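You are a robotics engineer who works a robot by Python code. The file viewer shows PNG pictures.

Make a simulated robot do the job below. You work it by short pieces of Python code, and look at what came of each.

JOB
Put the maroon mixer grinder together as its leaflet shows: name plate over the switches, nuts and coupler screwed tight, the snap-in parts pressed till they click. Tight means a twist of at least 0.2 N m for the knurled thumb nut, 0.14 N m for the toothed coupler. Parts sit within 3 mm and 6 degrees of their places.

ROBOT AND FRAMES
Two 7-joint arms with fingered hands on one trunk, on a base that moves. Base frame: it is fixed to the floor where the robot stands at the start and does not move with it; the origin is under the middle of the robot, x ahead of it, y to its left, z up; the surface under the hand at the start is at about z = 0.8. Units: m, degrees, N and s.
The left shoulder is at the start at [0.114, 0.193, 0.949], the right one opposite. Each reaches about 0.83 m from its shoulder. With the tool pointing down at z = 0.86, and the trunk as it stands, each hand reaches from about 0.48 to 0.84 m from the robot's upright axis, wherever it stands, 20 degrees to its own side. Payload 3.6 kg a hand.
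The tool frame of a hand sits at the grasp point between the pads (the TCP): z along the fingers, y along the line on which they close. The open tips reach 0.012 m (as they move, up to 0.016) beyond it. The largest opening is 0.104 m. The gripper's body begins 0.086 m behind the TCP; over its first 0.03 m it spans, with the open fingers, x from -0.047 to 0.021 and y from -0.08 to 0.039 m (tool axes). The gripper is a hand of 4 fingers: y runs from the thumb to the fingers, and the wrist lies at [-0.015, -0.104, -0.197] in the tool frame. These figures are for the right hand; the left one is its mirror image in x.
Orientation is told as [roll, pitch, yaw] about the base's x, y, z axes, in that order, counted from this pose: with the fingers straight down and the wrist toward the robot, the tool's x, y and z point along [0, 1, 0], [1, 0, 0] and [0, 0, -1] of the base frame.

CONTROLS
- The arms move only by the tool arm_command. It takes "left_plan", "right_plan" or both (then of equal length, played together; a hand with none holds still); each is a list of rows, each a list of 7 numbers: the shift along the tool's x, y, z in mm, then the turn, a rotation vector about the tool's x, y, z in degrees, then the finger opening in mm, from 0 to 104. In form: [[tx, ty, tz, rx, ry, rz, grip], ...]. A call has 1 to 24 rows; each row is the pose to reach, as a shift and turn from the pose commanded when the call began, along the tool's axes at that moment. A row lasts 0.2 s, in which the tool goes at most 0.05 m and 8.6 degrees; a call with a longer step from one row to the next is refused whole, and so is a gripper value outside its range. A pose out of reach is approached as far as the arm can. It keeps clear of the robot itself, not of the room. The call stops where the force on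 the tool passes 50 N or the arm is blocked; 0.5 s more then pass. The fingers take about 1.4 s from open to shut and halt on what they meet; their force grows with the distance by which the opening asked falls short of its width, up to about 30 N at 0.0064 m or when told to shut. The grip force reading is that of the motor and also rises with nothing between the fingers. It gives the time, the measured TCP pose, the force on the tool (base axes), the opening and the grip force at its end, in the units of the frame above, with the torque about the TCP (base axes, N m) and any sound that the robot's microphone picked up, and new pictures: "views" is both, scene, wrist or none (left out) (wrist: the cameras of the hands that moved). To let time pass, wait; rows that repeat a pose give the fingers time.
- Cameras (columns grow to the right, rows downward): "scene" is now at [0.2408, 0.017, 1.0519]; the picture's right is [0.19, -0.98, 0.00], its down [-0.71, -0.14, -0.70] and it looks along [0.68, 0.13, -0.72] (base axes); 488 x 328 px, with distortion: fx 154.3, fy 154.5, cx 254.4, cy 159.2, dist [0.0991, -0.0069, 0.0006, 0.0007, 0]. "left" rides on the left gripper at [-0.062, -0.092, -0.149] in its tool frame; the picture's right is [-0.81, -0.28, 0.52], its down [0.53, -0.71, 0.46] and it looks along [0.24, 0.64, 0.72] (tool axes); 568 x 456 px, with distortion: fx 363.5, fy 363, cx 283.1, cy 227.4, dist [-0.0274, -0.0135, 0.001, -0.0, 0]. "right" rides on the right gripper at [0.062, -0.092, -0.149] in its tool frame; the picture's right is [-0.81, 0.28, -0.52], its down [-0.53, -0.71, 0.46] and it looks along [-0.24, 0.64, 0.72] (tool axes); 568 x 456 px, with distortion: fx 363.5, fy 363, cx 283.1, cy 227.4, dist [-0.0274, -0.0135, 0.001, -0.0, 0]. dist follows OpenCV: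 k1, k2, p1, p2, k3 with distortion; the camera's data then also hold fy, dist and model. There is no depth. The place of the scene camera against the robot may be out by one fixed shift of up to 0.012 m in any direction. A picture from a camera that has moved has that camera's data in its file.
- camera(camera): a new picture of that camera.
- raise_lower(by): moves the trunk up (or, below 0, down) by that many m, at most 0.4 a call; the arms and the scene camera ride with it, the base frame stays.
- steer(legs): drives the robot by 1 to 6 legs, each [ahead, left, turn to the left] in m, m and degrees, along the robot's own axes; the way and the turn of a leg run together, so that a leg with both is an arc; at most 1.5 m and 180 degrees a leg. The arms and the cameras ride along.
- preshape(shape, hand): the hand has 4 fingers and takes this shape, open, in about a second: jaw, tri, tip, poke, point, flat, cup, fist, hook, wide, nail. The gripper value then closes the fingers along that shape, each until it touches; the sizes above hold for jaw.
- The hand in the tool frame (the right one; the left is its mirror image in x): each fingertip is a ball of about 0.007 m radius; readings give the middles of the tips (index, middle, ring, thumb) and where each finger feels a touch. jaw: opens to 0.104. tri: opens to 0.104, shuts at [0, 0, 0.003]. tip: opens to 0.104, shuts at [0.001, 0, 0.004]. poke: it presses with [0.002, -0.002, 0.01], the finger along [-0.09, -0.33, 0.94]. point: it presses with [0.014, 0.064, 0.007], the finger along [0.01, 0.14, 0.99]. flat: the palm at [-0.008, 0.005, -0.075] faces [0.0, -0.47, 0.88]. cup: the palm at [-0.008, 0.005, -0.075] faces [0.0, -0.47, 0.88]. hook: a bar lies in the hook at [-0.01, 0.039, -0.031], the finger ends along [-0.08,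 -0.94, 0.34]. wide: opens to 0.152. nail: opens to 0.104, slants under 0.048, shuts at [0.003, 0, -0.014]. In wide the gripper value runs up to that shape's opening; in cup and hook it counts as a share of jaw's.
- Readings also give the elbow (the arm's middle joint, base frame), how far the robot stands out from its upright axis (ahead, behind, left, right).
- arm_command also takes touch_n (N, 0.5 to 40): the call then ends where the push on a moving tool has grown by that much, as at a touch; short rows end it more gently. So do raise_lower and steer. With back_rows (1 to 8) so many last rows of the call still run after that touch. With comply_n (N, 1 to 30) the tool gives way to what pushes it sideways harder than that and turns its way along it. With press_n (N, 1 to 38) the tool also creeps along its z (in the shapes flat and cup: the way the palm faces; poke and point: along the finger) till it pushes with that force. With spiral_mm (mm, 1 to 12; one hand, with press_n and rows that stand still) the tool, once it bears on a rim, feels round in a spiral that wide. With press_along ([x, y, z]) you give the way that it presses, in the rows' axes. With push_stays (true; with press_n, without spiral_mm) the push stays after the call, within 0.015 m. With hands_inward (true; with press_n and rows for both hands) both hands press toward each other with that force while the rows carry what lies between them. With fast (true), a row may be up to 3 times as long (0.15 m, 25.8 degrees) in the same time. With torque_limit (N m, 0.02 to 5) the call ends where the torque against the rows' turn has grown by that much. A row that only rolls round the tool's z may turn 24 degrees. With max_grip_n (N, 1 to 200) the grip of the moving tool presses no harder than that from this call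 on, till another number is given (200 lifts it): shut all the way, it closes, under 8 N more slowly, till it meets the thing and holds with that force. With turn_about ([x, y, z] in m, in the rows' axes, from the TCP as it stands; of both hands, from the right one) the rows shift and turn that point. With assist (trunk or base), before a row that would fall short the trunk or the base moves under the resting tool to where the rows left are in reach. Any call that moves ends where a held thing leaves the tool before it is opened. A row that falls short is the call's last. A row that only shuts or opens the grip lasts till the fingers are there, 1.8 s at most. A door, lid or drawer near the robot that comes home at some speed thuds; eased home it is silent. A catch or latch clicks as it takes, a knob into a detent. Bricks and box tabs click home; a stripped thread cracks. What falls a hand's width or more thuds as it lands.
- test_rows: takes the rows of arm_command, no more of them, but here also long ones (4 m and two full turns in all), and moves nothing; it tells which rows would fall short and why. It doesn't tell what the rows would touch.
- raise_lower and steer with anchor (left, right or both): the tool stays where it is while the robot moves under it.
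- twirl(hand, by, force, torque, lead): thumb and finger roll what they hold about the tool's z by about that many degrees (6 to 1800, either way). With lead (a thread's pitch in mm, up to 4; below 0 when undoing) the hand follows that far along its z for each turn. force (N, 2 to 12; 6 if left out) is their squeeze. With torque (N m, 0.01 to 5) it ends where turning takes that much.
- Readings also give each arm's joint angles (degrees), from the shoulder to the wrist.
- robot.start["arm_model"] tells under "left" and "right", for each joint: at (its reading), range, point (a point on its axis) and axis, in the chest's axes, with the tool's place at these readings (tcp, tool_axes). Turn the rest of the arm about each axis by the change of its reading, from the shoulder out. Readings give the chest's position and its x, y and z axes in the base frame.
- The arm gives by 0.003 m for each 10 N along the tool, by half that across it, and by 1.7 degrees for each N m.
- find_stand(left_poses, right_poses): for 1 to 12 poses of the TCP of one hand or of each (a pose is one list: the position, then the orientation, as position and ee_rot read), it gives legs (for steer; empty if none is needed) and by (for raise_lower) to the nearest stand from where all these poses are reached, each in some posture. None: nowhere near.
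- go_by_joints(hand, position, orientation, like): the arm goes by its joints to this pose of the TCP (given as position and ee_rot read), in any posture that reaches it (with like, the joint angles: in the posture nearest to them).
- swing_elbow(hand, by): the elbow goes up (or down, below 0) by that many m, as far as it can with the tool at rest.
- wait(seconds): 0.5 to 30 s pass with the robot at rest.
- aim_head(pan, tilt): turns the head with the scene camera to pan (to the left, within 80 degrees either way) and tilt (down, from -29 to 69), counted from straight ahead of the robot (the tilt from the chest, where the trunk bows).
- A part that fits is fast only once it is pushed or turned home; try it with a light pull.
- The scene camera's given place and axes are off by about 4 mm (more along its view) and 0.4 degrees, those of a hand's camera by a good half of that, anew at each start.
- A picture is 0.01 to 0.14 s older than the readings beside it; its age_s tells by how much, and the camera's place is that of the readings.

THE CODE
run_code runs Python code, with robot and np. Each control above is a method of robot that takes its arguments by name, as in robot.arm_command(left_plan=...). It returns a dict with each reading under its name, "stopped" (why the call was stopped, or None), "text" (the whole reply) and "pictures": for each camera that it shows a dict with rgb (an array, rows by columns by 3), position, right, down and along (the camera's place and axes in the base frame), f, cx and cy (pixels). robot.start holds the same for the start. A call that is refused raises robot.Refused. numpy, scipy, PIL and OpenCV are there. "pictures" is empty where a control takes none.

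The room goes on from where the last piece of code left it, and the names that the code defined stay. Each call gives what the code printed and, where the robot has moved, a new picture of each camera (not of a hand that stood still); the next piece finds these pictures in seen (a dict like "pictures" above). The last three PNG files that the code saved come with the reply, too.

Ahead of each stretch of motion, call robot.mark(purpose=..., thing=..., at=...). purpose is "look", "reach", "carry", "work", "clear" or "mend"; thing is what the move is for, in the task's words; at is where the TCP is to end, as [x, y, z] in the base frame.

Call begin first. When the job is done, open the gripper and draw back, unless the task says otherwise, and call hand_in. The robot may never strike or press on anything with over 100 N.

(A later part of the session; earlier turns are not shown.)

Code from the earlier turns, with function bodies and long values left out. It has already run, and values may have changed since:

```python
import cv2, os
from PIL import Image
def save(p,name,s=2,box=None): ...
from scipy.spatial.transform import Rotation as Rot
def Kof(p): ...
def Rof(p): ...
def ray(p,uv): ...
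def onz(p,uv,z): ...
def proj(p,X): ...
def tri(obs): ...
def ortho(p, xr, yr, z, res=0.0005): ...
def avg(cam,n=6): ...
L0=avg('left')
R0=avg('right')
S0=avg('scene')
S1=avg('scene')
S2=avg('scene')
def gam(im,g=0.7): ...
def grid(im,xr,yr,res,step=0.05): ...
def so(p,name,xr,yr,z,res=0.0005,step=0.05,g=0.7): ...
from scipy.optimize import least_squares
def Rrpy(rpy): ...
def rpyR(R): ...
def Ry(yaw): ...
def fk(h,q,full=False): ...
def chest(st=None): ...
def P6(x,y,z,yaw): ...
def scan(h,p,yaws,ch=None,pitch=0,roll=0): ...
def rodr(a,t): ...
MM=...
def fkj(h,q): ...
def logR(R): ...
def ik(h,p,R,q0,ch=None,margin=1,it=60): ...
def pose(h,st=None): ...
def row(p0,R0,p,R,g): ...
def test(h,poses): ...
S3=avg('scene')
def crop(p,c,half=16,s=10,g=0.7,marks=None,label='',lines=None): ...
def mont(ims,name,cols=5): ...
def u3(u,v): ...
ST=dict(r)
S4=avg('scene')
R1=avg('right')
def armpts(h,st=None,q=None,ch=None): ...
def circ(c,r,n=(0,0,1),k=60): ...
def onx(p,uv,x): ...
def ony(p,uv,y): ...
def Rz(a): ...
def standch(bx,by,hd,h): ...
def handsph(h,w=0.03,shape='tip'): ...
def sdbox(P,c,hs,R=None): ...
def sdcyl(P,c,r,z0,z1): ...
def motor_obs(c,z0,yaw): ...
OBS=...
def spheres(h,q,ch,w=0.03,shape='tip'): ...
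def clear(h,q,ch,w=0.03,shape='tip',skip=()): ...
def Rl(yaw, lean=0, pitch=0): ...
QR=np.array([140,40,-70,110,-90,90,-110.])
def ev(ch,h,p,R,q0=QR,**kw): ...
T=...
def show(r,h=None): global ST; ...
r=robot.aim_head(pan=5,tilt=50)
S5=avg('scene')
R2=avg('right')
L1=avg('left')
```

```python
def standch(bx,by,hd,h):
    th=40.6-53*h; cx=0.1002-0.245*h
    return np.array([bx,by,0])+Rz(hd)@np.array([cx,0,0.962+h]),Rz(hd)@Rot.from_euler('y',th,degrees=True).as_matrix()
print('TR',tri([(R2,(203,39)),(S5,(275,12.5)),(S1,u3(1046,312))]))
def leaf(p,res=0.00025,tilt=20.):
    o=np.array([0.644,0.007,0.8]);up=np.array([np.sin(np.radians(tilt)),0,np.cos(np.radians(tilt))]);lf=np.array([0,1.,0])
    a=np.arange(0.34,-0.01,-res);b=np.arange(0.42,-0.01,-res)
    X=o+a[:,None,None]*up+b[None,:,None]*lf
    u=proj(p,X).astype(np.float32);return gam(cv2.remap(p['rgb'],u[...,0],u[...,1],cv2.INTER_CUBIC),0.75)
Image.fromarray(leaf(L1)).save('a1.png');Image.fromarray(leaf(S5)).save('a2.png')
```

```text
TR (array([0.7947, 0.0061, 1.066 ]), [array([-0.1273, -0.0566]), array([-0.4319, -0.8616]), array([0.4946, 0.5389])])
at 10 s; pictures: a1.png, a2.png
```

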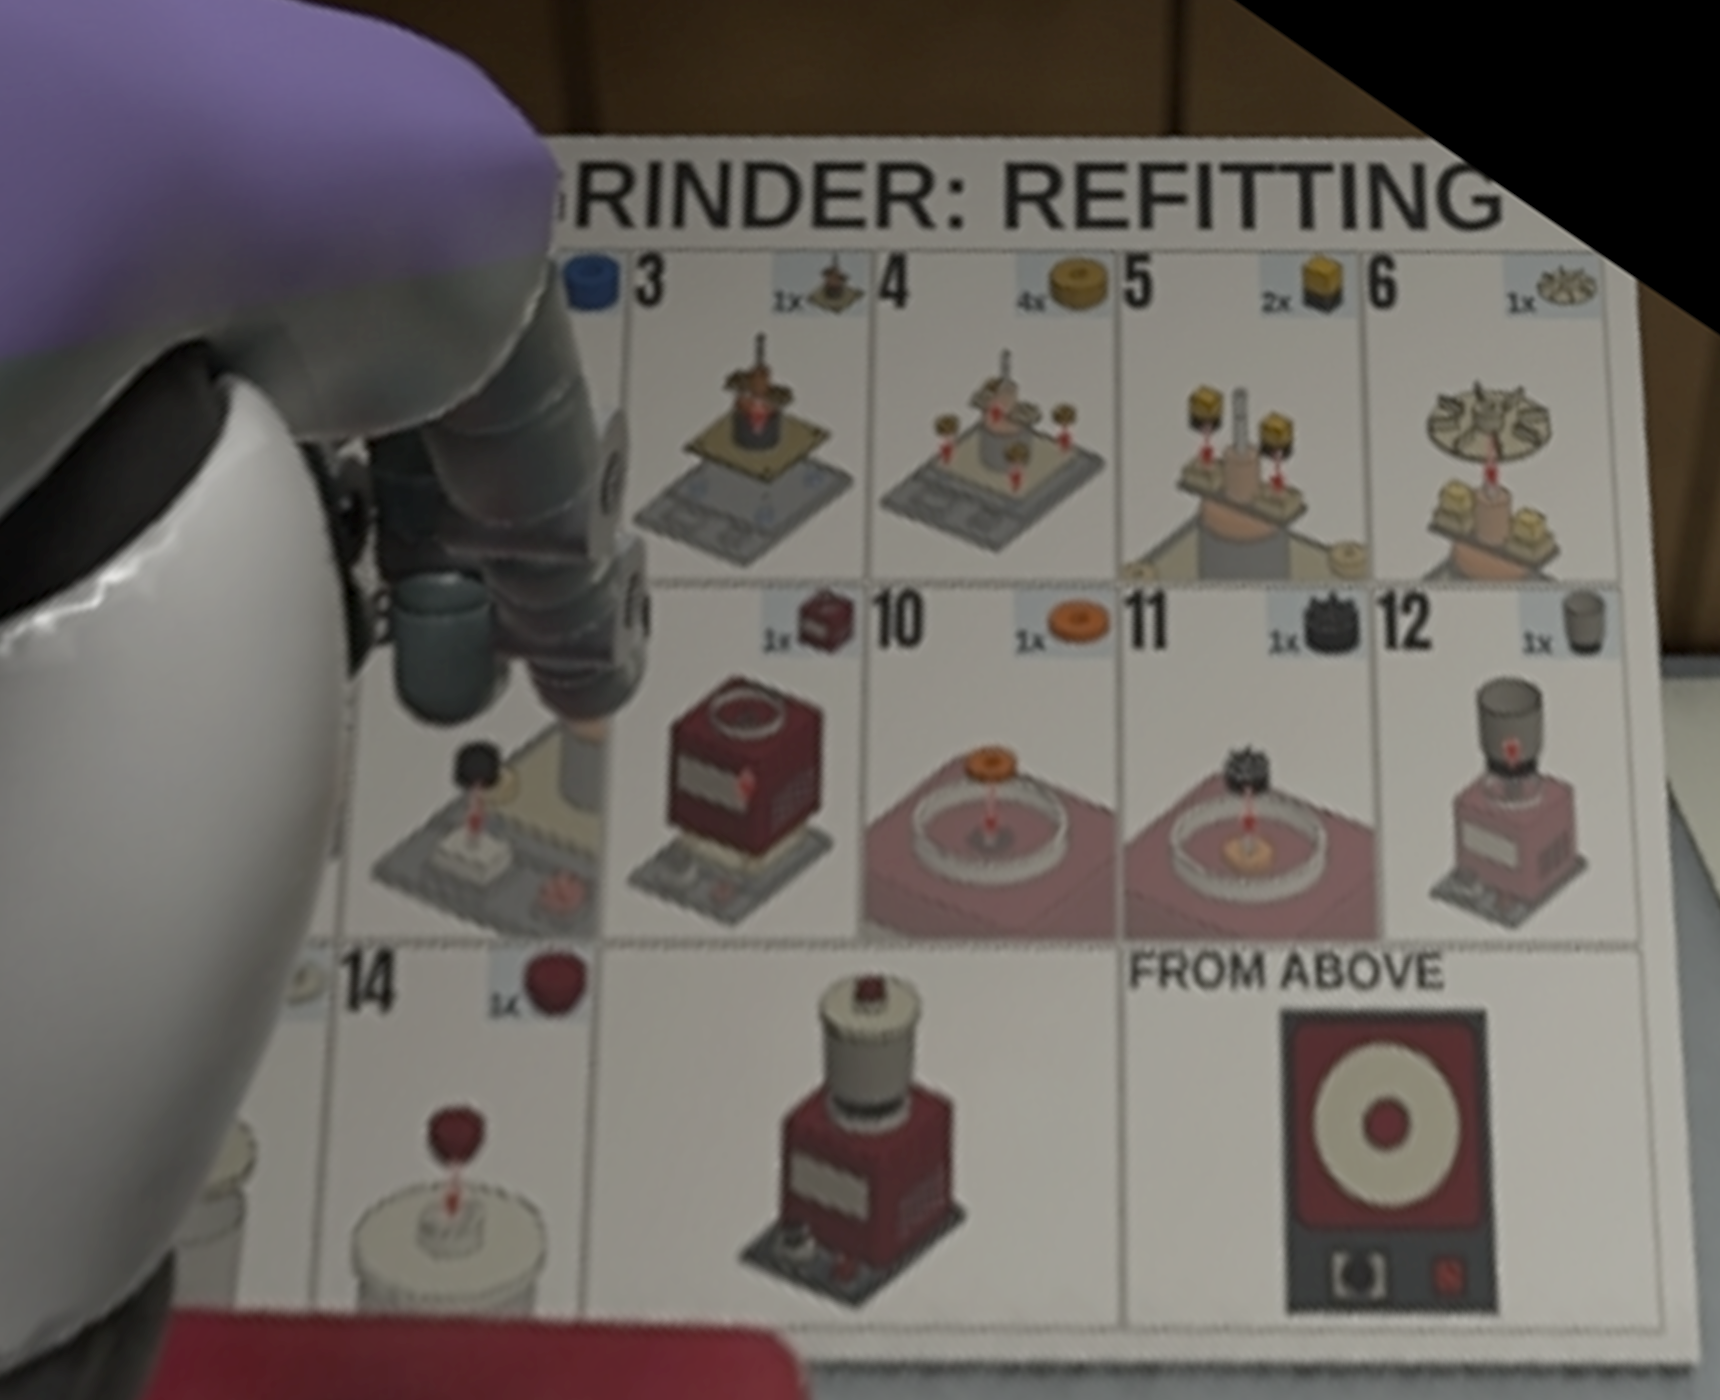

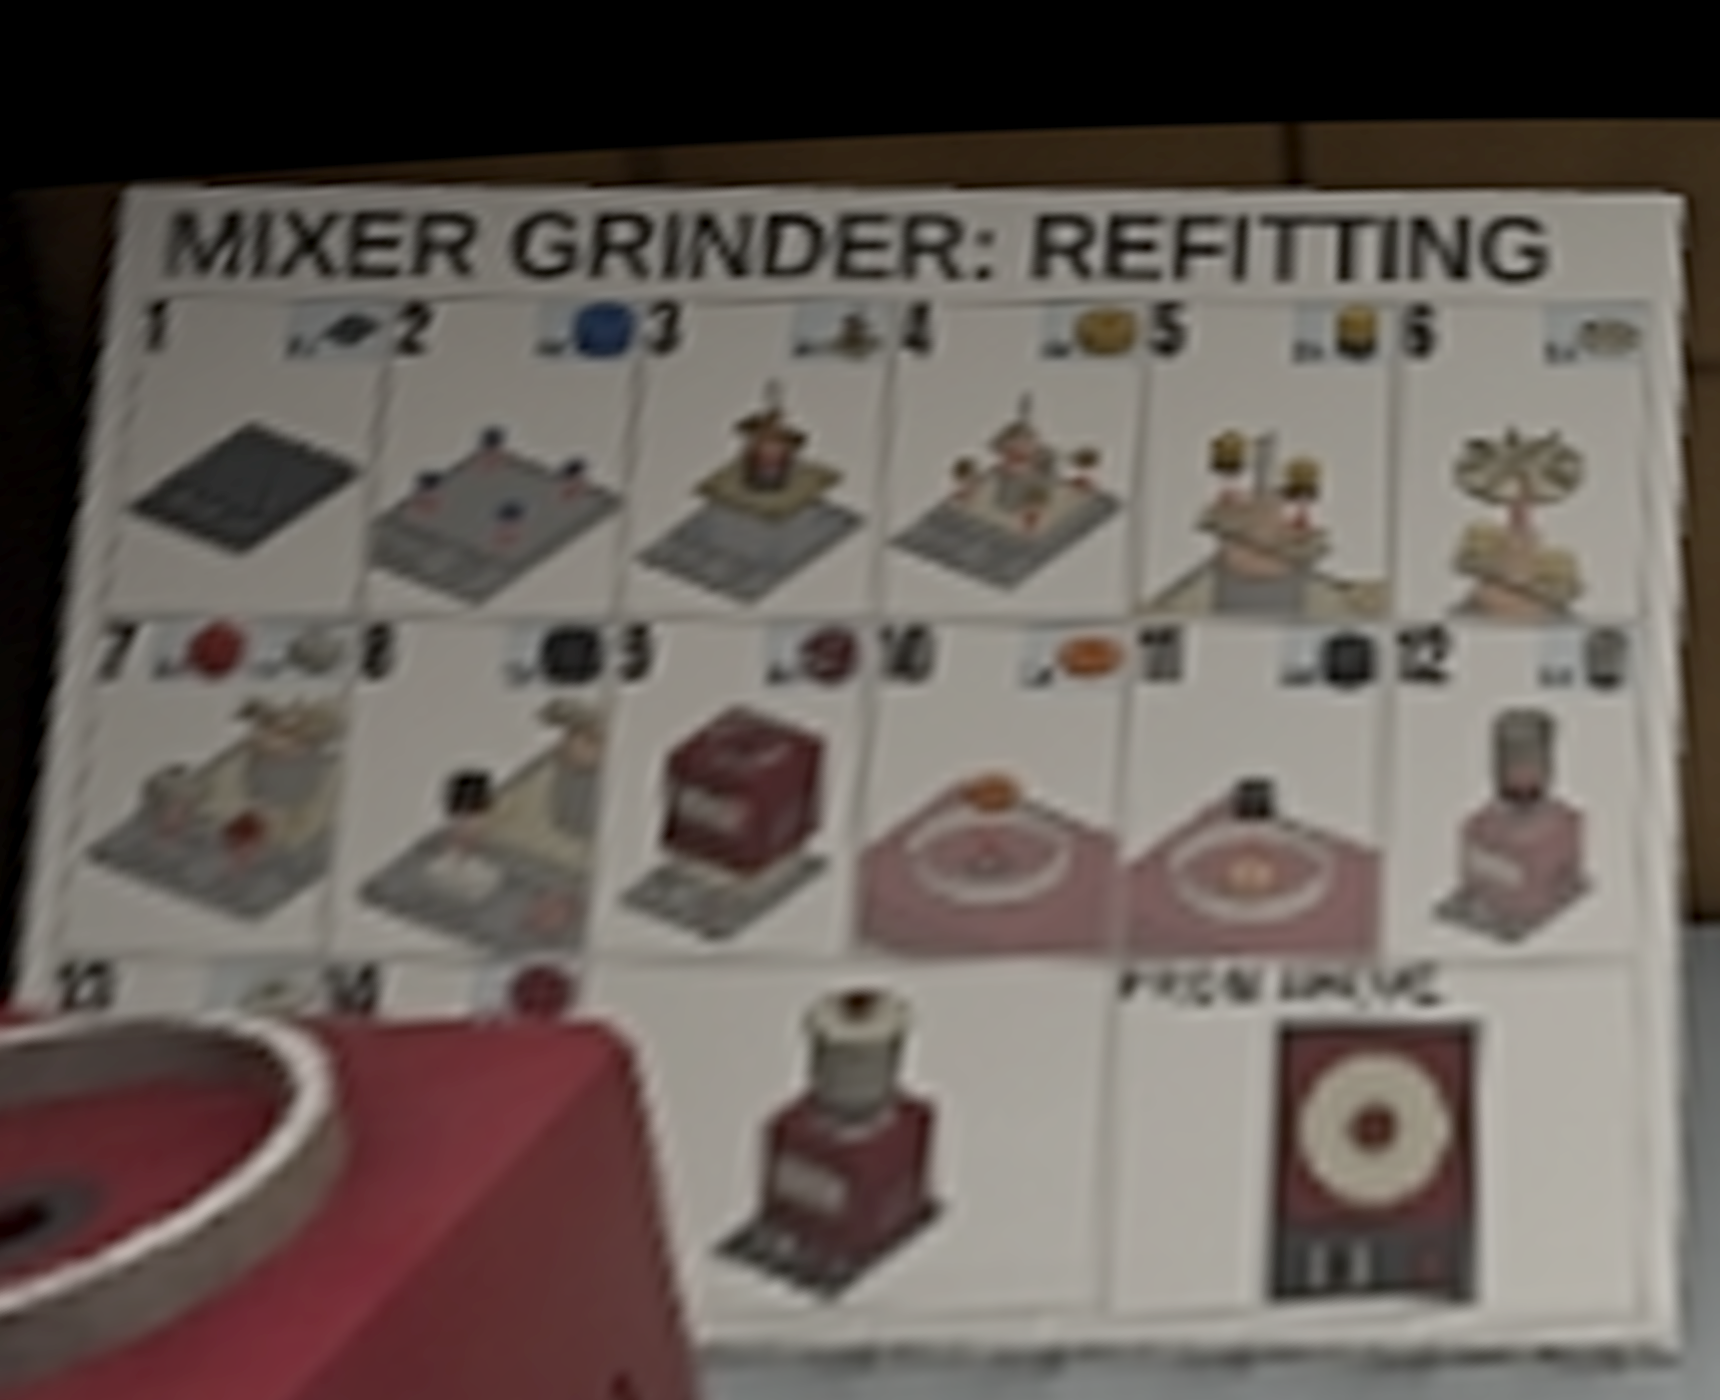

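```python
OBS['leaflet']=lambda P:sdbox(P,(0.72,0.2,0.933),(0.005,0.195,0.154),Rot.from_euler('y',29.6,degrees=True).as_matrix())
from scipy.spatial.transform import Slerp
from scipy.ndimage import gaussian_filter1d
GR={'left':104.,'right':99.}
SHAPE={'left':'jaw','right':'tip'}
def mkpath(p0,R0,vias,vmax=0.042,wmax=7.8,blend=0.03,n=None,ease=True):
    ps=[np.array(p0,float)]+[np.array(v[0],float) for v in vias]; Rs=[R0]+[v[1] for v in vias]
    L=[max(np.linalg.norm(ps[i+1]-ps[i])/vmax,np.degrees(np.linalg.norm(logR(Rs[i].T@Rs[i+1])))/wmax,1e-3) for i in range(len(vias))]
    s=np.r_[0,np.cumsum(L)];N=400;u=np.linspace(0,s[-1],N)
    P=np.stack([np.interp(u,s,np.array(ps)[:,k]) for k in range(3)],1)
    Q=Slerp(s,Rot.from_matrix(np.array(Rs)))(u).as_quat()
    for i in range(1,N):
        if Q[i]@Q[i-1]<0: Q[i]*=-1
    if len(vias)>1 and blend>0:
        sg=min(blend/vmax*0.5/s[-1]*N,N/8)
        def sm(A):
            E=np.r_[2*A[0]-A[:0:-1],A,2*A[-1]-A[-2::-1]];return gaussian_filter1d(E,sg,axis=0)[N-1:2*N-1]
        P=sm(P);Q=sm(Q)
    m=n or int(np.ceil(s[-1]+(1.5 if ease else 0)))
    m=max(m,1)
    if ease and m>=3:
        v=np.ones(m);v[0]=0.5;v[-1]=0.35
        if m>=5: v[-2]=0.75
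    else: v=np.ones(m)
    f=np.cumsum(v)/v.sum()*(N-1)
    out=[]
    for x in f:
        i=min(int(x),N-2);a=x-i
        out.append((P[i]*(1-a)+P[i+1]*a,Rot.from_quat(Q[i]*(1-a)+Q[i+1]*a).as_matrix()))
    out[-1]=(ps[-1],Rs[-1])
    return out
def check(h,path,w=0.03,skip=(),ch=None,q=None,verbose=True):
    ch=ch or chest(); q=np.array(ST[h+'_joint angles'],float) if q is None else q; worst={};bad=[]
    for i,(p,R) in enumerate(path):
        q,ep,er=ik(h,p,R,q,ch,margin=0)
        if ep>1 or er>1: bad.append((i,round(ep),round(er)))
        for d,k,j in clear(h,q,ch,w,SHAPE[h],skip):
            if k not in worst or d<worst[k][0]: worst[k]=(d,i,j)
    o=sorted((v[0],k,'row%d'%v[1],'s%d'%v[2]) for k,v in worst.items())[:3]
    if verbose: print('check',h,len(path),'rows; unreach',bad,'clear',o,'q',q.round(0))
    return o[0][0],q
def rows_of(h,path,g=None,gfrom=0.0,gto=1.0):
    p0,R0=pose(h);g0=GR[h];g=g0 if g is None else g;n=len(path)
    return [row(p0,R0,p,R,g0+(g-g0)*float(np.clip(((i+1)/n-gfrom)/max(gto-gfrom,1e-6),0,1))) for i,(p,R) in enumerate(path)]
def plan(h,vias,g=None,skip=(),w=None,**kw):
    path=mkpath(*pose(h),vias,**kw)
    check(h,path,(w or max(g or GR[h],20)/1000),skip)
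    if len(path)<=24: print(robot.test_rows(**{h+'_plan':rows_of(h,path,g)})['text'].split('\n')[0])
    return path
def run(h,path,g=None,gfrom=0.,gto=0.8,quiet=False,**kw):
    global ST
    rw=rows_of(h,path,g,gfrom,gto)
    assert len(rw)<=24,len(rw)
    r=robot.arm_command(**{h+'_plan':rw},**kw); GR[h]=rw[-1][6]
    if quiet: ST=dict(r)
    else: show(r,h)
    return r
def go(h,vias,g=None,pk={},**kw): return run(h,mkpath(*pose(h),vias,**pk),g,**kw)
def rel(h,rws,**kw):
    r=robot.arm_command(**{h+'_plan':[list(map(float,x)) for x in rws]},**kw);GR[h]=float(rws[-1][6]);show(r,h);return r
V={}
def snap(name,cam,n=4):
    global ST
    rs=[robot.camera(camera=cam) for i in range(n)];ps=[x['pictures'][cam] for x in rs]
    p=dict(ps[-1]); p['rgb']=np.mean([q['rgb'].astype(np.float32) for q in ps],0).round().astype(np.uint8)
    p['cam']=cam;p['st']={k:v for k,v in rs[-1].items() if k not in('pictures','text')};V[name]=p
    if 'right_position' in rs[-1]: ST=dict(rs[-1])
    return p
for nm,p,c in (('R0',R0,'right'),('R1',R1,'right'),('R2',R2,'right'),('L0',L0,'left'),('L1',L1,'left'),('S0',S0,'scene'),('S1',S1,'scene'),('S2',S2,'scene'),('S3',S3,'scene'),('S4',S4,'scene'),('S5',S5,'scene')):
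    p['cam']=c;V[nm]=p
path=plan('right',[((0.60,-0.14,1.0),Ry(12)),((0.639,-0.135,0.865),Ry(15))],g=34)
```

```text
check right 11 rows; unreach [] clear [(0.08, 'motor', 'row10', 's20'), (0.119, 'leaflet', 'row10', 's2'), (0.169, 'shelf', 'row6', 's20')] q [ 118.   42.  -78.   94. -117.   68. -141.]
every row is in reach
at 10 s; pictures: scene
```

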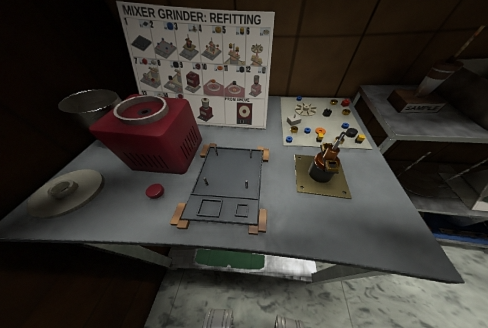

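```python
robot.mark(purpose='reach',thing='blue spacer',at=[0.639,-0.135,0.814])
r=run('right',path,g=34)
print(r['right_fingertips'],r['chest position'])
p=snap('R3','right');s=snap('S6','scene')
Pp,Rt=pose('right');tips=Pp+np.array(ST['right_fingertips'])@Rt.T
Image.fromarray(crop(p,(284,228),(284,228),3,marks=proj(p,tips))).save('a1.png')
Image.fromarray(crop(s,(330,100),(110,90),7,marks=proj(s,tips))).save('a2.png')
```

```text
t 12.8 stopped: None
right [0.6367, -0.1363, 0.863] [-0.2, 0.6, 14.6] F [0.0, 0.5, -0.3] T [0.01, -0.04, -0.02] w 0.03 gf 0.2 q [117.3, 41.9, -77.2, 94.1, -117.7, 68.9, -140.8] el [0.3406, -0.3767, 1.0247]
  >> right joints allow a turn about the tool's z of: [130.0, -20.0]
[[0.0012, 0.022, 0.0041], [-0.0087, -0.0041, -0.047], [-0.0247, -0.0066, -0.0541], [-0.0004, -0.0228, 0.0033]] [0.0743, 0.0002, 1.064]
at 13 s; pictures: scene, right, a1.png, a2.png
```

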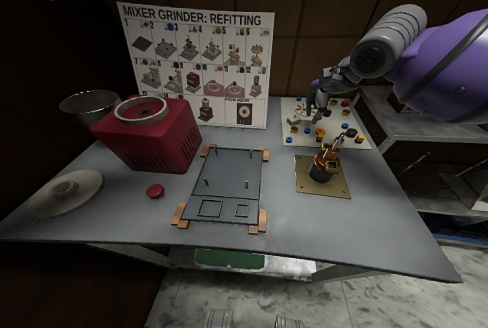

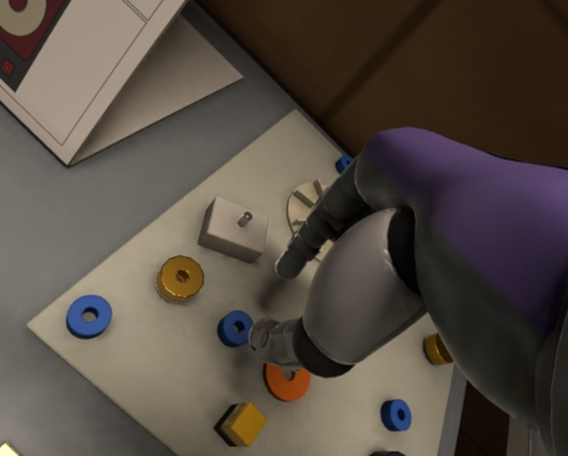

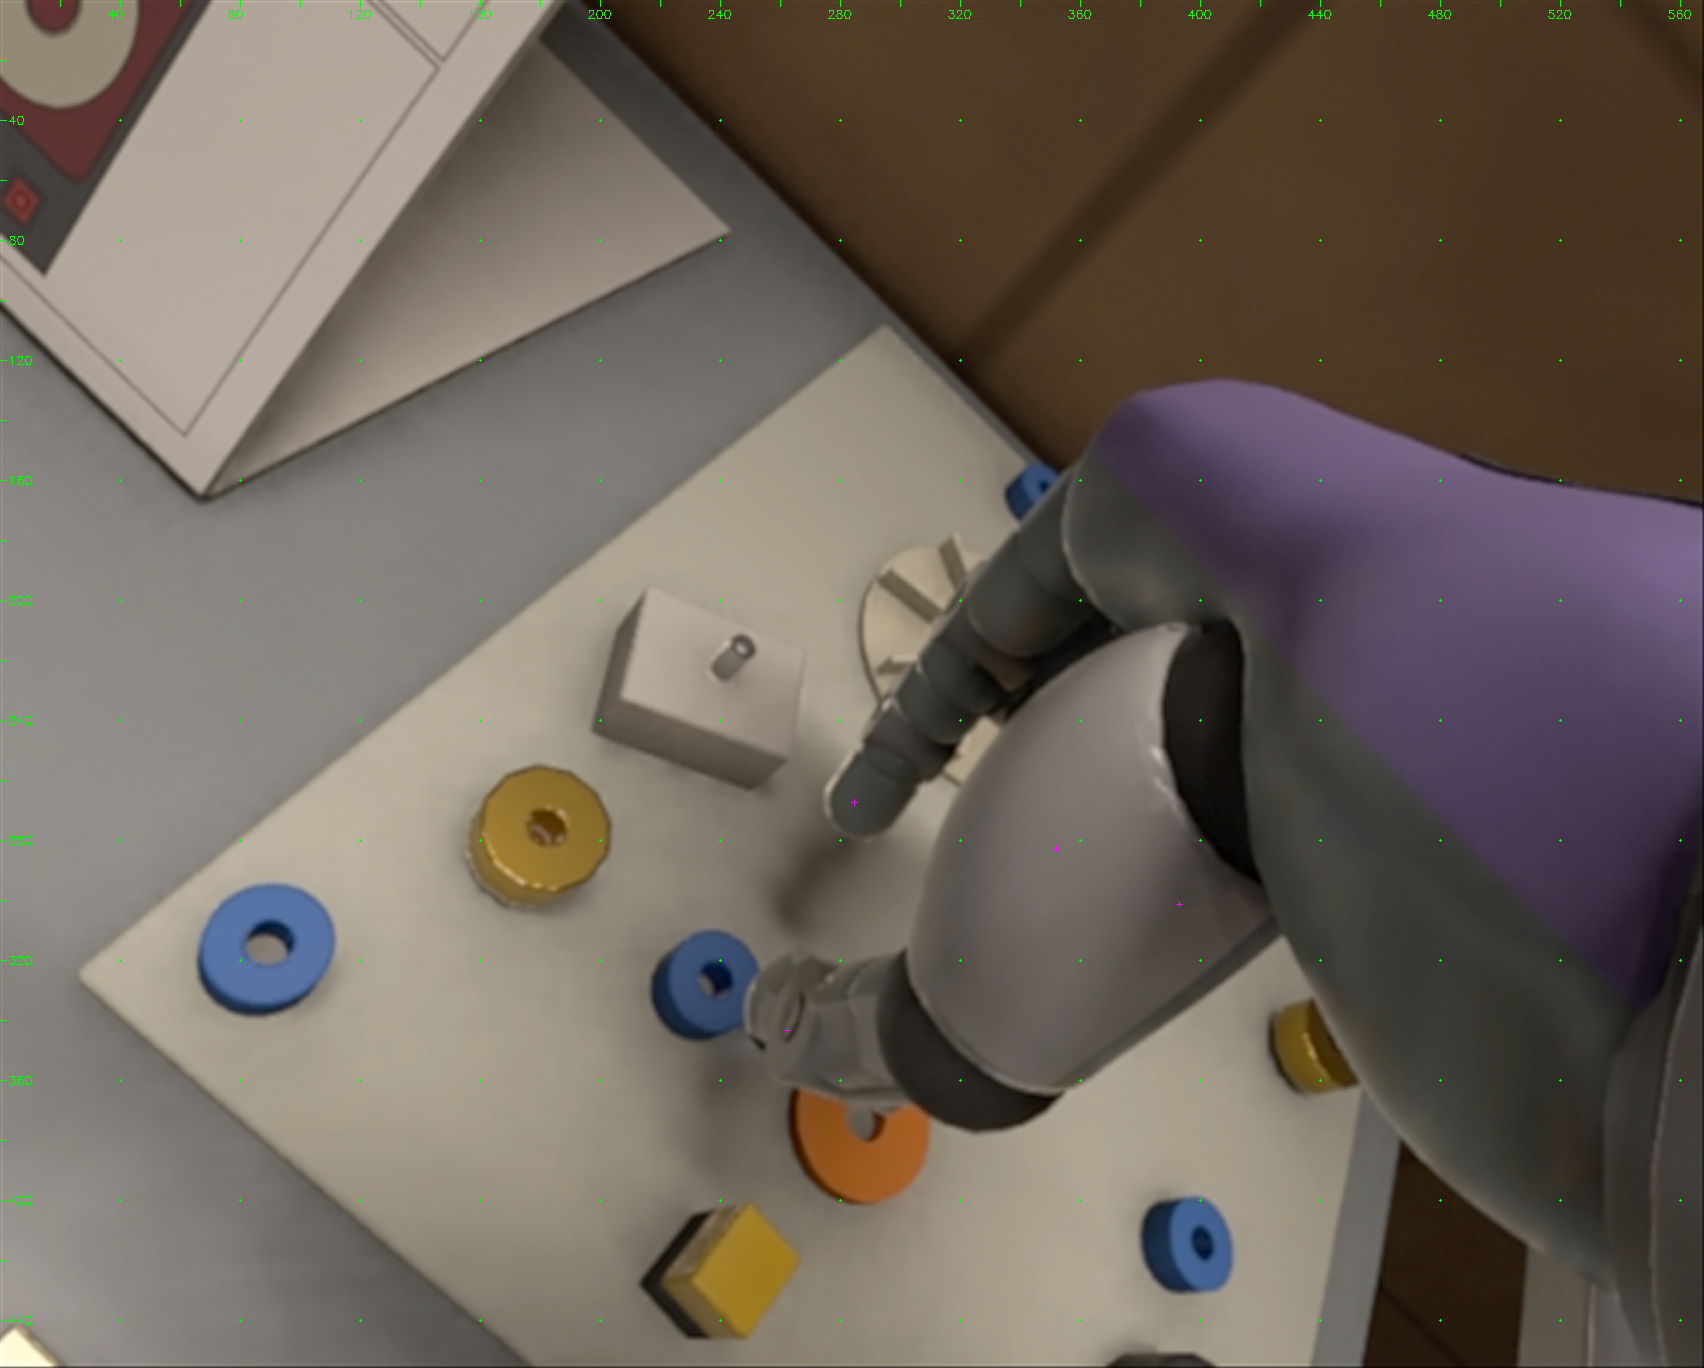

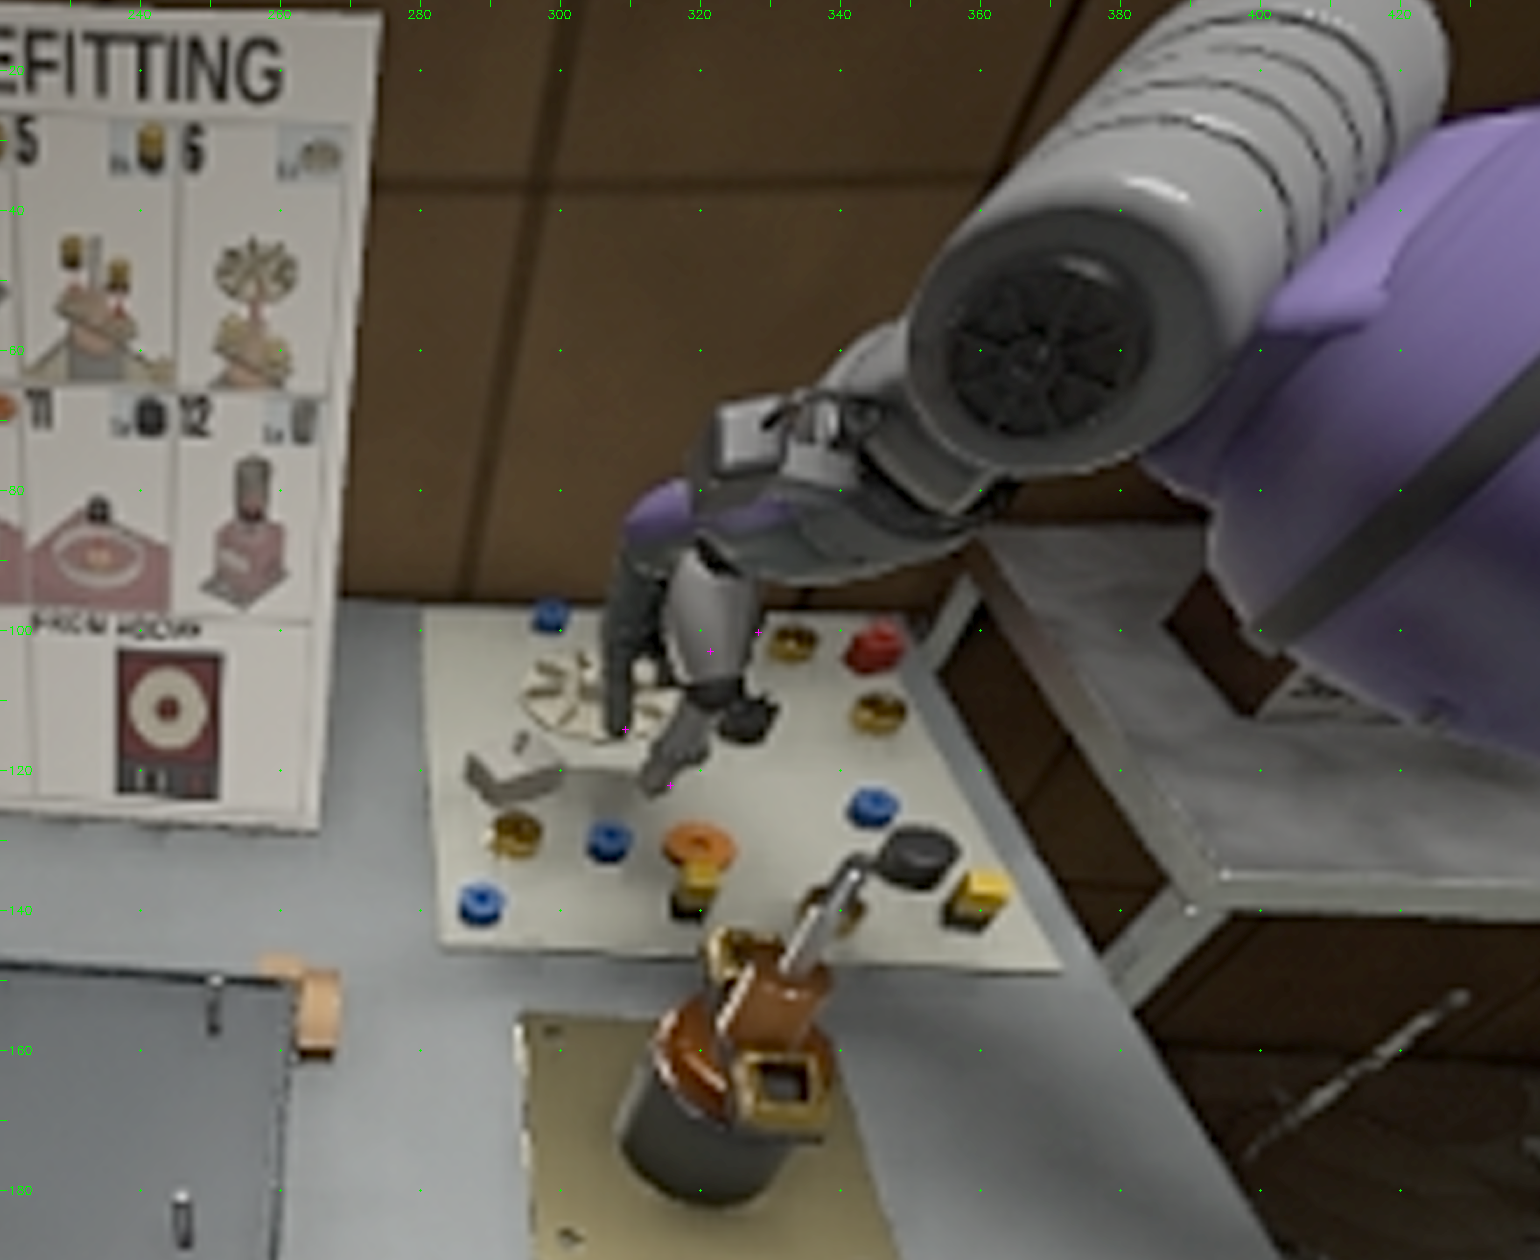

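```python
from scipy.ndimage import map_coordinates, gaussian_filter
CAL={c:np.zeros(6) for c in('left','right','scene')}; SSH=np.zeros(3); VOFF={}
def cp(name,cal=None,ssh=None,voff=None):
    p=V[name]; cal=CAL[p['cam']] if cal is None else cal
    R=Rof(p); U,_,W=np.linalg.svd(R); R=U@W
    o=np.array(p['position'])+R@cal[:3]; R=R@cv2.Rodrigues(np.array(cal[3:],float))[0]
    if p['cam']=='scene': o=o+(SSH if ssh is None else ssh)
    if voff is not None: o=o+voff[:3]; R=cv2.Rodrigues(np.array(voff[3:],float))[0]@R
    q=dict(p);q['position']=o;q['right'],q['down'],q['along']=R.T;return q
def cv_(name): return cp(name,voff=VOFF.get(name))
def edges(p,pts3,rng=2.5,sig=0.6):
    u=proj(p,pts3);t=np.gradient(u,axis=0);t/=np.linalg.norm(t,axis=1,keepdims=True)+1e-12;n=np.c_[t[:,1],-t[:,0]]
    s=np.arange(-rng,rng+1e-6,0.1);Q=u[:,None]+n[:,None]*s[None,:,None]
    if '_f' not in V.get('_c',{}) or True:
        im=gaussian_filter(np.sqrt(p['rgb'].astype(np.float32)),(sig,sig,0))
    pr=np.stack([map_coordinates(im[...,k],[Q[...,1],Q[...,0]],order=3,mode='nearest') for k in range(3)],-1)
    g=np.linalg.norm(np.gradient(pr,axis=1),axis=-1)*10
    i=g.argmax(1);ok=(i>1)&(i<len(s)-2)
    return u,n,s[i],g.max(1)*ok
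def fitcirc(p,c,r,fitr=False,rng=2.5,nrm=(0,0,1),mask=None,it=4):
    c=np.array(c,float)
    for k in range(it):
        C=circ(c,r,nrm,61);u,n,d,g=edges(p,C,rng if k<2 else 1.6)
        if mask is not None: g=g*mask(u)
        a=(C[0]-c)/r;b=np.cross(np.array(nrm)/np.linalg.norm(nrm),a)
        J=[((proj(p,C+1e-4*e)-u)*n).sum(1)/1e-4 for e in (a,b)]
        if fitr: J.append(((proj(p,C+1e-4*(C-c)/r)-u)*n).sum(1)/1e-4)
        J=np.array(J).T;w0=np.minimum(g,np.median(g)+1e-6);w=w0.copy()
        for j in range(6):
            x=np.linalg.lstsq(J*w[:,None],d*w,rcond=None)[0];e=d-J@x;w=w0/(1+(e/0.4)**2)
        c=c+a*x[0]+b*x[1]
        if fitr: r+=x[2]
    return c,r,float(np.median(np.abs(e)))
C0=dict(sp1=((0.5885,-0.0725,0.812),.01),sp2=((0.6385,-0.136,0.812),.01),sp3=((0.673,-0.264,0.812),.01),sp4=((0.844,-0.126,0.812),.01),
 nA=((0.636,-0.090,0.814),.0125),nB=((0.595,-0.225,0.814),.0125),nC=((0.751,-0.285,0.814),.0125),wa=((0.6425,-0.18,0.806),.016))
ims=[]
for vn in ('R1','R2','R3'):
    p=cp(vn)
    for k,(c,rr) in C0.items():
        c2,r2,e=fitcirc(p,c,rr,True,rng=3.5 if vn=='R3' else 2)
        print(vn,k,c2,round(r2*1000,2),round(e,2))
        ims.append(crop(p,proj(p,c2),26 if vn=='R3' else 13,4 if vn=='R3' else 8,lines=[proj(p,circ(c2,r2))],label=vn+k))
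mont(ims,'a1.png',8)
```

```text
R1 sp1 [ 0.5883 -0.0725  0.812 ] 10.06 0.09
R1 sp2 [ 0.638  -0.1358  0.812 ] 10.07 0.1
R1 sp3 [ 0.6723 -0.2642  0.812 ] 10.01 0.11
R1 sp4 [ 0.843  -0.1256  0.812 ] 9.69 0.13
R1 nA [ 0.6365 -0.091   0.814 ] 12.8 0.12
R1 nB [ 0.5949 -0.226   0.814 ] 12.32 0.1
R1 nC [ 0.7512 -0.2862  0.814 ] 11.61 0.11
R1 wa [ 0.6403 -0.1793  0.806 ] 17.0 0.2
R2 sp1 [ 0.5871 -0.0736  0.812 ] 11.14 0.26
R2 sp2 [ 0.6366 -0.1362  0.812 ] 11.43 0.3
R2 sp3 [ 0.671  -0.2636  0.812 ] 11.42 0.37
R2 sp4 [ 0.8363 -0.1256  0.812 ] 9.43 0.13
R2 nA [ 0.6365 -0.0919  0.814 ] 12.94 0.1
R2 nB [ 0.5944 -0.2255  0.814 ] 13.25 0.31
R2 nC [ 0.7509 -0.2859  0.814 ] 11.88 0.1
R2 wa [ 0.6408 -0.1797  0.806 ] 16.81 0.16
R3 sp1 [ 0.5864 -0.0735  0.812 ] 10.26 0.09
R3 sp2 [ 0.6371 -0.1381  0.812 ] 10.29 0.11
R3 sp3 [ 0.6728 -0.263   0.812 ] 9.4 1.53
R3 sp4 [ 0.8458 -0.1274  0.812 ] 9.53 0.71
R3 nA [ 0.6355 -0.0924  0.814 ] 12.99 0.23
R3 nB [ 0.5959 -0.2259  0.814 ] 12.65 0.75
R3 nC [ 0.7492 -0.283   0.814 ] 11.58 1.11
R3 wa [ 0.6401 -0.1815  0.806 ] 17.57 0.34
at 13 s; pictures: a1.png
```

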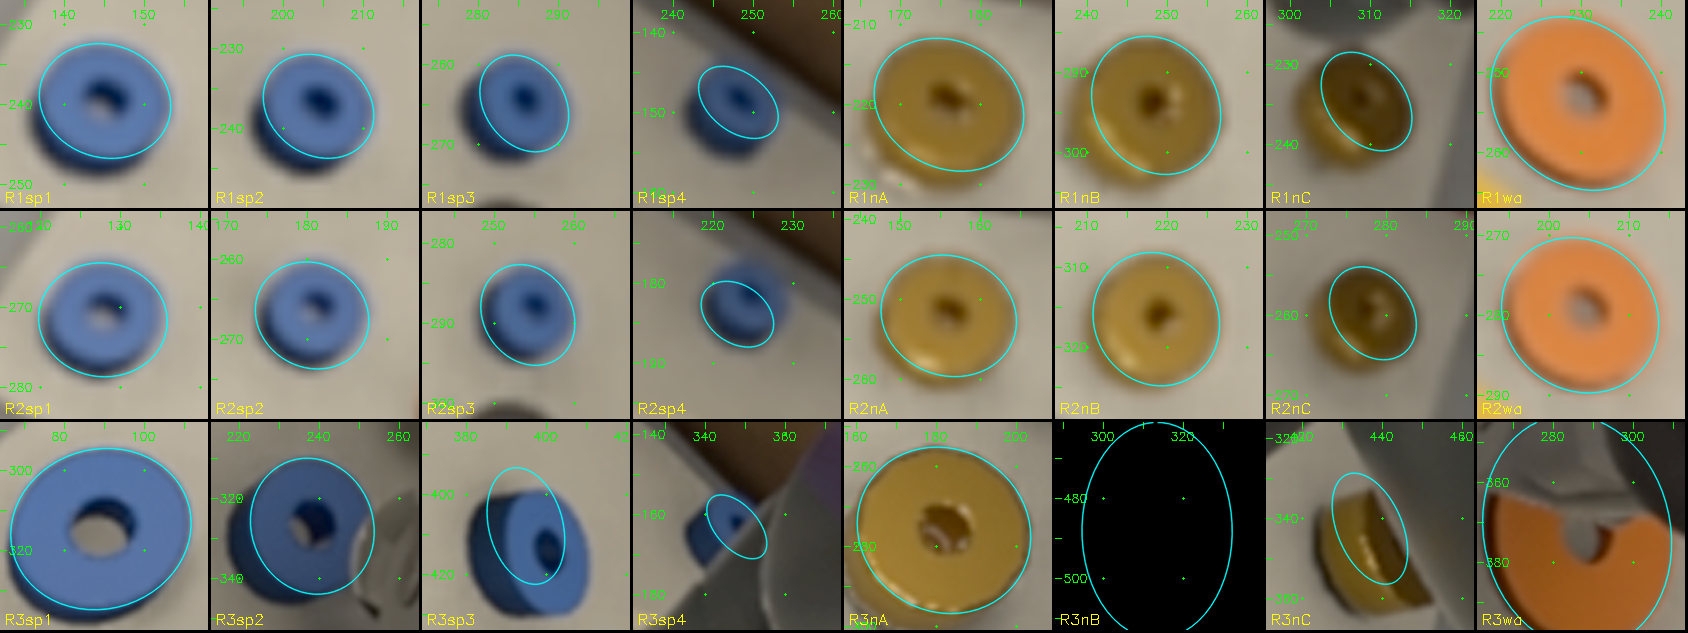

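```python
PT0=dict(mNL=(0.569,-0.0555,0.802),mFL=(0.862,-0.049,0.802),lfB=(0.645,0.0067,0.8),lfS=(0.838,0.006,0.8),
 sw1=(0.667,-0.082,0.822),sw2=(0.688,-0.069,0.822),sw3=(0.706,-0.101,0.822),swS=(0.686,-0.092,0.833),plFL=(0.529,-0.088,0.803))
ims=[]
for vn in ('R1','R2','R3'):
    p=cp(vn)
    for k,c in PT0.items():
        ims.append(crop(p,proj(p,c),11,9,label=vn+k,marks=proj(p,c)))
mont(ims,'a1.png',9)
```

```text
at 13 s; pictures: a1.png
```

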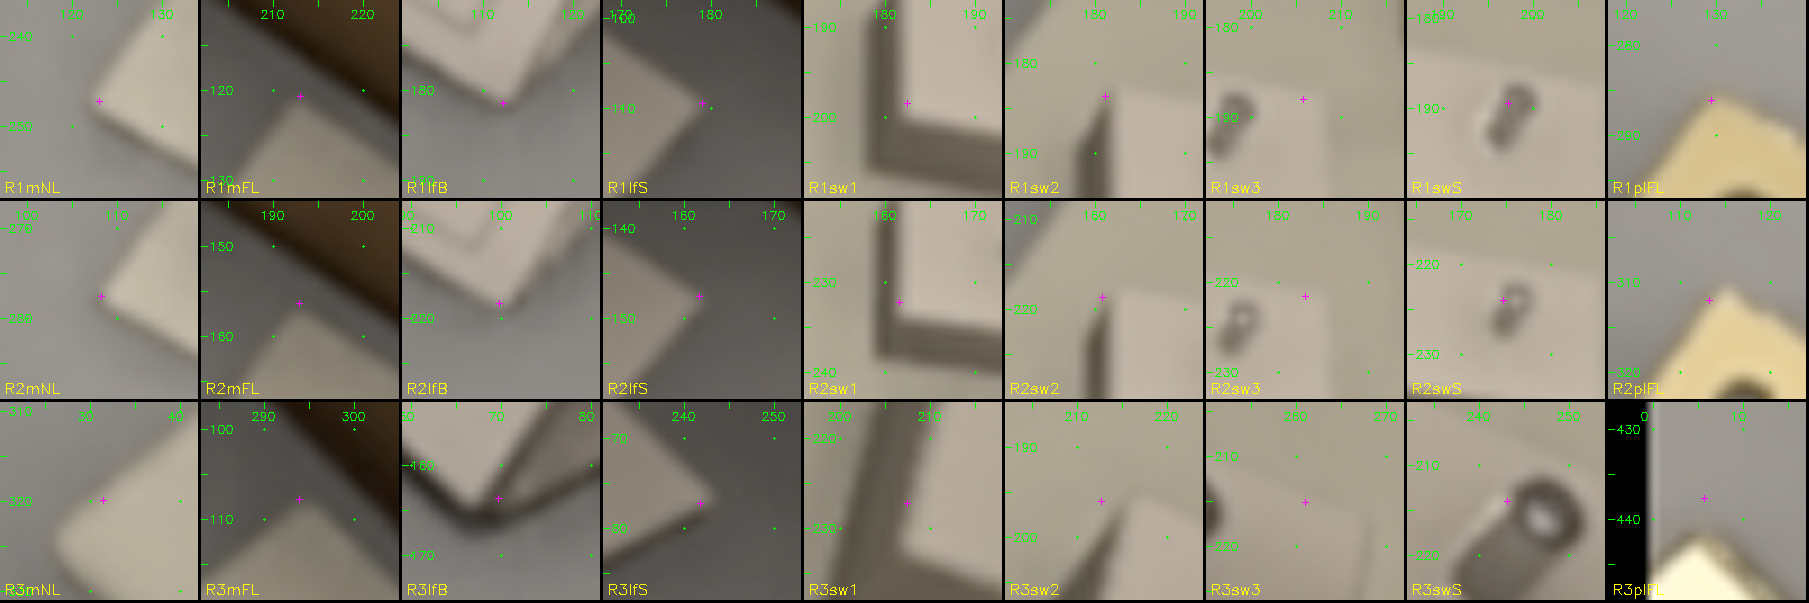

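```python
OB={}  # (view,name)->(uv,sigma)
PTS={}
def addm(vn,k,c,half,s,col,rw,mx,my,sg=0.5):
    u0=int(round(c[0]))-half;v0=int(round(c[1]))-half;w=2*half*s+3
    OB[(vn,k)]=(np.array([u0+(mx-col*w)/s,v0+(my-rw*w)/s]),sg)
picks={'R1':dict(mNL=(90,103),mFL=(302,101),lfS=(706,104),sw1=(902,119),swS=(1519,99),plFL=(1716,93)),
'R2':dict(mNL=(100,298),mFL=(300,310),lfS=(703,299),sw1=(894,318),swS=(1516,298),plFL=(1722,286)),
'R3':dict(mNL=(50,540),mFL=(311,501),lfS=(715,496),sw1=(900,552),swS=(1544,517),plFL=(1706,531))}
for i,vn in enumerate(('R1','R2','R3')):
    for j,(k,c) in enumerate(PT0.items()):
        if k in picks[vn]: addm(vn,k,proj(cp(vn),c),11,9,j,i,*picks[vn][k]); PTS[k]=np.array(c)
for vn,ks in (('R1','sp1 sp2 sp3 sp4 nA nB nC'),('R3','sp1 sp2 nA')):
    for k in ks.split():
        c,rr=C0[k];c2,r2,e=fitcirc(cp(vn),c,rr,True,rng=3.5 if vn=='R3' else 2);OB[(vn,k)]=(proj(cp(vn),c2),0.3);PTS[k]=np.array(c)
c2,r2,e=fitcirc(cp('R3'),onz(cp('R3'),(400.5,414),0.812),0.0102,False);OB[('R3','sp3')]=(proj(cp('R3'),c2),0.4)
OB[('R2','sp1')]=(np.array([128.1,270.8]),0.4);OB[('R2','sp2')]=(np.array([181.3,266.2]),0.4);OB[('R2','sp3')]=(np.array([255,287.8]),0.4);OB[('R2','nA')]=(np.array([156.2,251.5]),0.4);OB[('R2','nB')]=(np.array([219.3,316]),0.4);OB[('R2','sp4')]=(np.array([224.4,181.4]),0.5)
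TIES=[('sp1','sp2',0),('sp1','sp3',0),('sp1','sp4',0),('nA','nB',0),('nA','nC',0),('mNL','mFL',0)]
ZFIX={};DIST=[]
def ba(verbose=True):
    global SSH
    names=sorted({k for (v,k) in OB});views=sorted({v for (v,k) in OB});cams=['left','right','scene']
    x0=np.r_[np.concatenate([CAL[c] for c in cams]),SSH,np.concatenate([VOFF.get(v,np.zeros(6)) for v in views]),np.concatenate([PTS[k] for k in names])]
    byv={v:[k for (vv,k) in OB if vv==v] for v in views};ix={k:i for i,k in enumerate(names)}
    UV={v:np.array([OB[(v,k)][0] for k in byv[v]]) for v in views};SG={v:np.array([OB[(v,k)][1] for k in byv[v]])[:,None] for v in views}
    P0=np.array([PTS[k] for k in names])
    def un(x): return x[:18].reshape(3,6),x[18:21],x[21:21+6*len(views)].reshape(-1,6),x[21+6*len(views):].reshape(-1,3)
    def f(x,full=False):
        cal,ssh,vo,P=un(x);res=[];det={}
        for i,v in enumerate(views):
            q=cp(v,cal[cams.index(V[v]['cam'])],ssh,vo[i]);e=proj(q,P[[ix[k] for k in byv[v]]])-UV[v];det[v]=e;res.append((e/SG[v]).ravel())
        if full: return det
        res+=[(cal[:2]/np.array([.0025,.0025,.003,.004,.004,.004])).ravel(),cal[2]/np.array([.004,.004,.006,.007,.007,.007]),ssh/0.007,(vo/np.array([.0003]*3+[.001]*3)).ravel(),((P-P0)/0.05).ravel()]
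        res.append([(P[ix[a],2]-P[ix[b],2]-d)/0.0001 for a,b,d in TIES if a in ix and b in ix])
        res.append([(P[ix[a],2]-z)/s for a,(z,s) in ZFIX.items() if a in ix])
        res.append([(np.linalg.norm(P[ix[a]]-P[ix[b]])-d)/s for a,b,d,s in DIST if a in ix and b in ix])
        return np.concatenate(res)
    s=least_squares(f,x0,x_scale=0.001,loss='soft_l1',f_scale=2.0,max_nfev=30)
    cal,SSH,vo,P=un(s.x)
    for i,c in enumerate(cams): CAL[c]=cal[i].copy()
    for i,v in enumerate(views): VOFF[v]=vo[i].copy()
    for k in names: PTS[k]=P[ix[k]].copy()
    sd=np.sqrt(np.diag(np.linalg.inv(s.jac.T@s.jac)));sc,_,_,sP=un(sd)
    if verbose:
        for i,c in enumerate(cams): print(c,(CAL[c][:3]*1000).round(2),np.degrees(CAL[c][3:]).round(2),'sd',(sc[i][:3]*1000).round(1),np.degrees(sc[i][3:]).round(2))
        print('ssh',SSH*1000)
        det=f(s.x,True)
        for v in views: print(v,'rms %.2f'%np.sqrt((det[v]**2).mean()),(VOFF[v][:3]*1000).round(1),np.degrees(VOFF[v][3:]).round(2),[(k,e.round(1)) for k,e in zip(byv[v],det[v]) if np.linalg.norm(e)>1.0])
        print('; '.join('%s %s~%.1f'%(k,PTS[k].round(4),1000*sP[ix[k]].max()) for k in names))
ba()
```

```text
left [0. 0. 0.] [0. 0. 0.] sd [2.5 2.5 3. ] [0.23 0.23 0.23]
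right [ 0.33 -0.85  1.4 ] [-0.13  0.06  0.04] sd [2.3 2.3 2.9] [0.14 0.12 0.21]
scene [ 0. -0.  0.] [ 0.  0. -0.] sd [4. 4. 6.] [0.4 0.4 0.4]
ssh [ 0. -0.  0.]
R1 rms 0.12 [ 0.1 -0.1  0. ] [-0.03 -0.03 -0.  ] []
R2 rms 0.20 [-0.1  0.  -0. ] [ 0.02  0.04 -0.02] []
R3 rms 0.08 [-0.   0.1 -0. ] [ 0.01 -0.    0.02] []
lfS [0.8315 0.0018 0.8069]~3.8; mFL [ 0.8544 -0.0522  0.8081]~3.3; mNL [ 0.5664 -0.0568  0.8081]~3.2; nA [ 0.6333 -0.0926  0.8206]~4.3; nB [ 0.5922 -0.2253  0.8206]~4.3; nC [ 0.7458 -0.2848  0.8206]~4.3; plFL [ 0.5297 -0.0894  0.8083]~3.1; sp1 [ 0.5861 -0.0743  0.8183]~3.0; sp2 [ 0.635  -0.1368  0.8183]~3.0; sp3 [ 0.6685 -0.2634  0.8183]~3.0; sp4 [ 0.8367 -0.127   0.8183]~3.0; sw1 [ 0.6612 -0.0846  0.8271]~7.7; swS [ 0.6856 -0.0949  0.8363]~6.3
at 13 s; pictures: none, as the robot has not moved
```

```python
path=mkpath(*pose('right'),[((0.6358,-0.1372,0.830),Ry(15))],vmax=0.02)
check('right',mkpath(*pose('right'),[((0.6358,-0.1372,0.812),Ry(15))]))
r=run('right',path)
r=go('right',[((0.6358,-0.1372,0.810),Ry(15))],pk=dict(vmax=0.003,ease=False),touch_n=2)
r=robot.wait(seconds=0.5);show(r,'right');print(r['right_fingertips'])
p=snap('R4','right');p=cp('R4')
Pp,Rt=pose('right');tips=Pp+np.array(ST['right_fingertips'])@Rt.T
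Image.fromarray(crop(p,(280,300),(80,70),8,marks=proj(p,np.r_[tips,[Pp]]),lines=[proj(p,circ(PTS['sp2'],0.01))])).save('a1.png')
```

```text
check right 3 rows; unreach [] clear [(0.045, 'motor', 'row2', 's21'), (0.115, 'leaflet', 'row1', 's2'), (0.17, 'side', 'row2', 's19')] q [ 112.   43.  -79.   95. -123.   63. -139.]
t 14.0 stopped: None
right [0.6368, -0.1374, 0.8298] [0.2, 0.0, 15.2] F [0.0, -0.7, -0.1] T [0.01, -0.05, 0.02] w 0.03 gf 0.1 q [113.6, 42.8, -78.2, 94.4, -120.6, 64.6, -140.4] el [0.3349, -0.3849, 1.0093]
  >> right joints allow a turn about the tool's z of: [130.0, -20.0]
t 15.7 stopped: stopped in row 6 (right hand): the force on the tool changed by as much as was asked; the commanded pose now lies on the row's line, as far along as the tool got
right [0.6356, -0.138, 0.8175] [0.1, -0.4, 15.2] F [-0.2, -0.8, 0.6] T [-0.01, 0.04, 0.01] w 0.0337 gf 0.1 q [112.2, 42.9, -78.6, 94.6, -122.4, 63.1, -139.6] el [0.3311, -0.3838, 1.0045]
  >> right_touch: [-, -, -, [0.0046, -0.0281, 0.0119]]
  >> right joints allow a turn about the tool's z of: [130.0, -20.0]
  >> stopped in row 6 (right hand): the force on the tool changed by as much as was asked; the commanded pose now lies on the row's line, as far along as the tool got
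t 16.2 stopped: None
right [0.6356, -0.1378, 0.8174] [0.1, -0.4, 15.2] F [0.1, -0.2, -0.3] T [0.01, 0.0, 0.0] w 0.037 gf 0.2 q [112.2, 42.9, -78.6, 94.6, -122.4, 63.1, -139.6] el [0.3311, -0.3838, 1.0045]
[[-0.0006, 0.024, 0.0039], [-0.0087, -0.0041, -0.047], [-0.0247, -0.0066, -0.0541], [-0.0004, -0.0262, 0.0023]]
at 16 s; pictures: scene, right, a1.png
```

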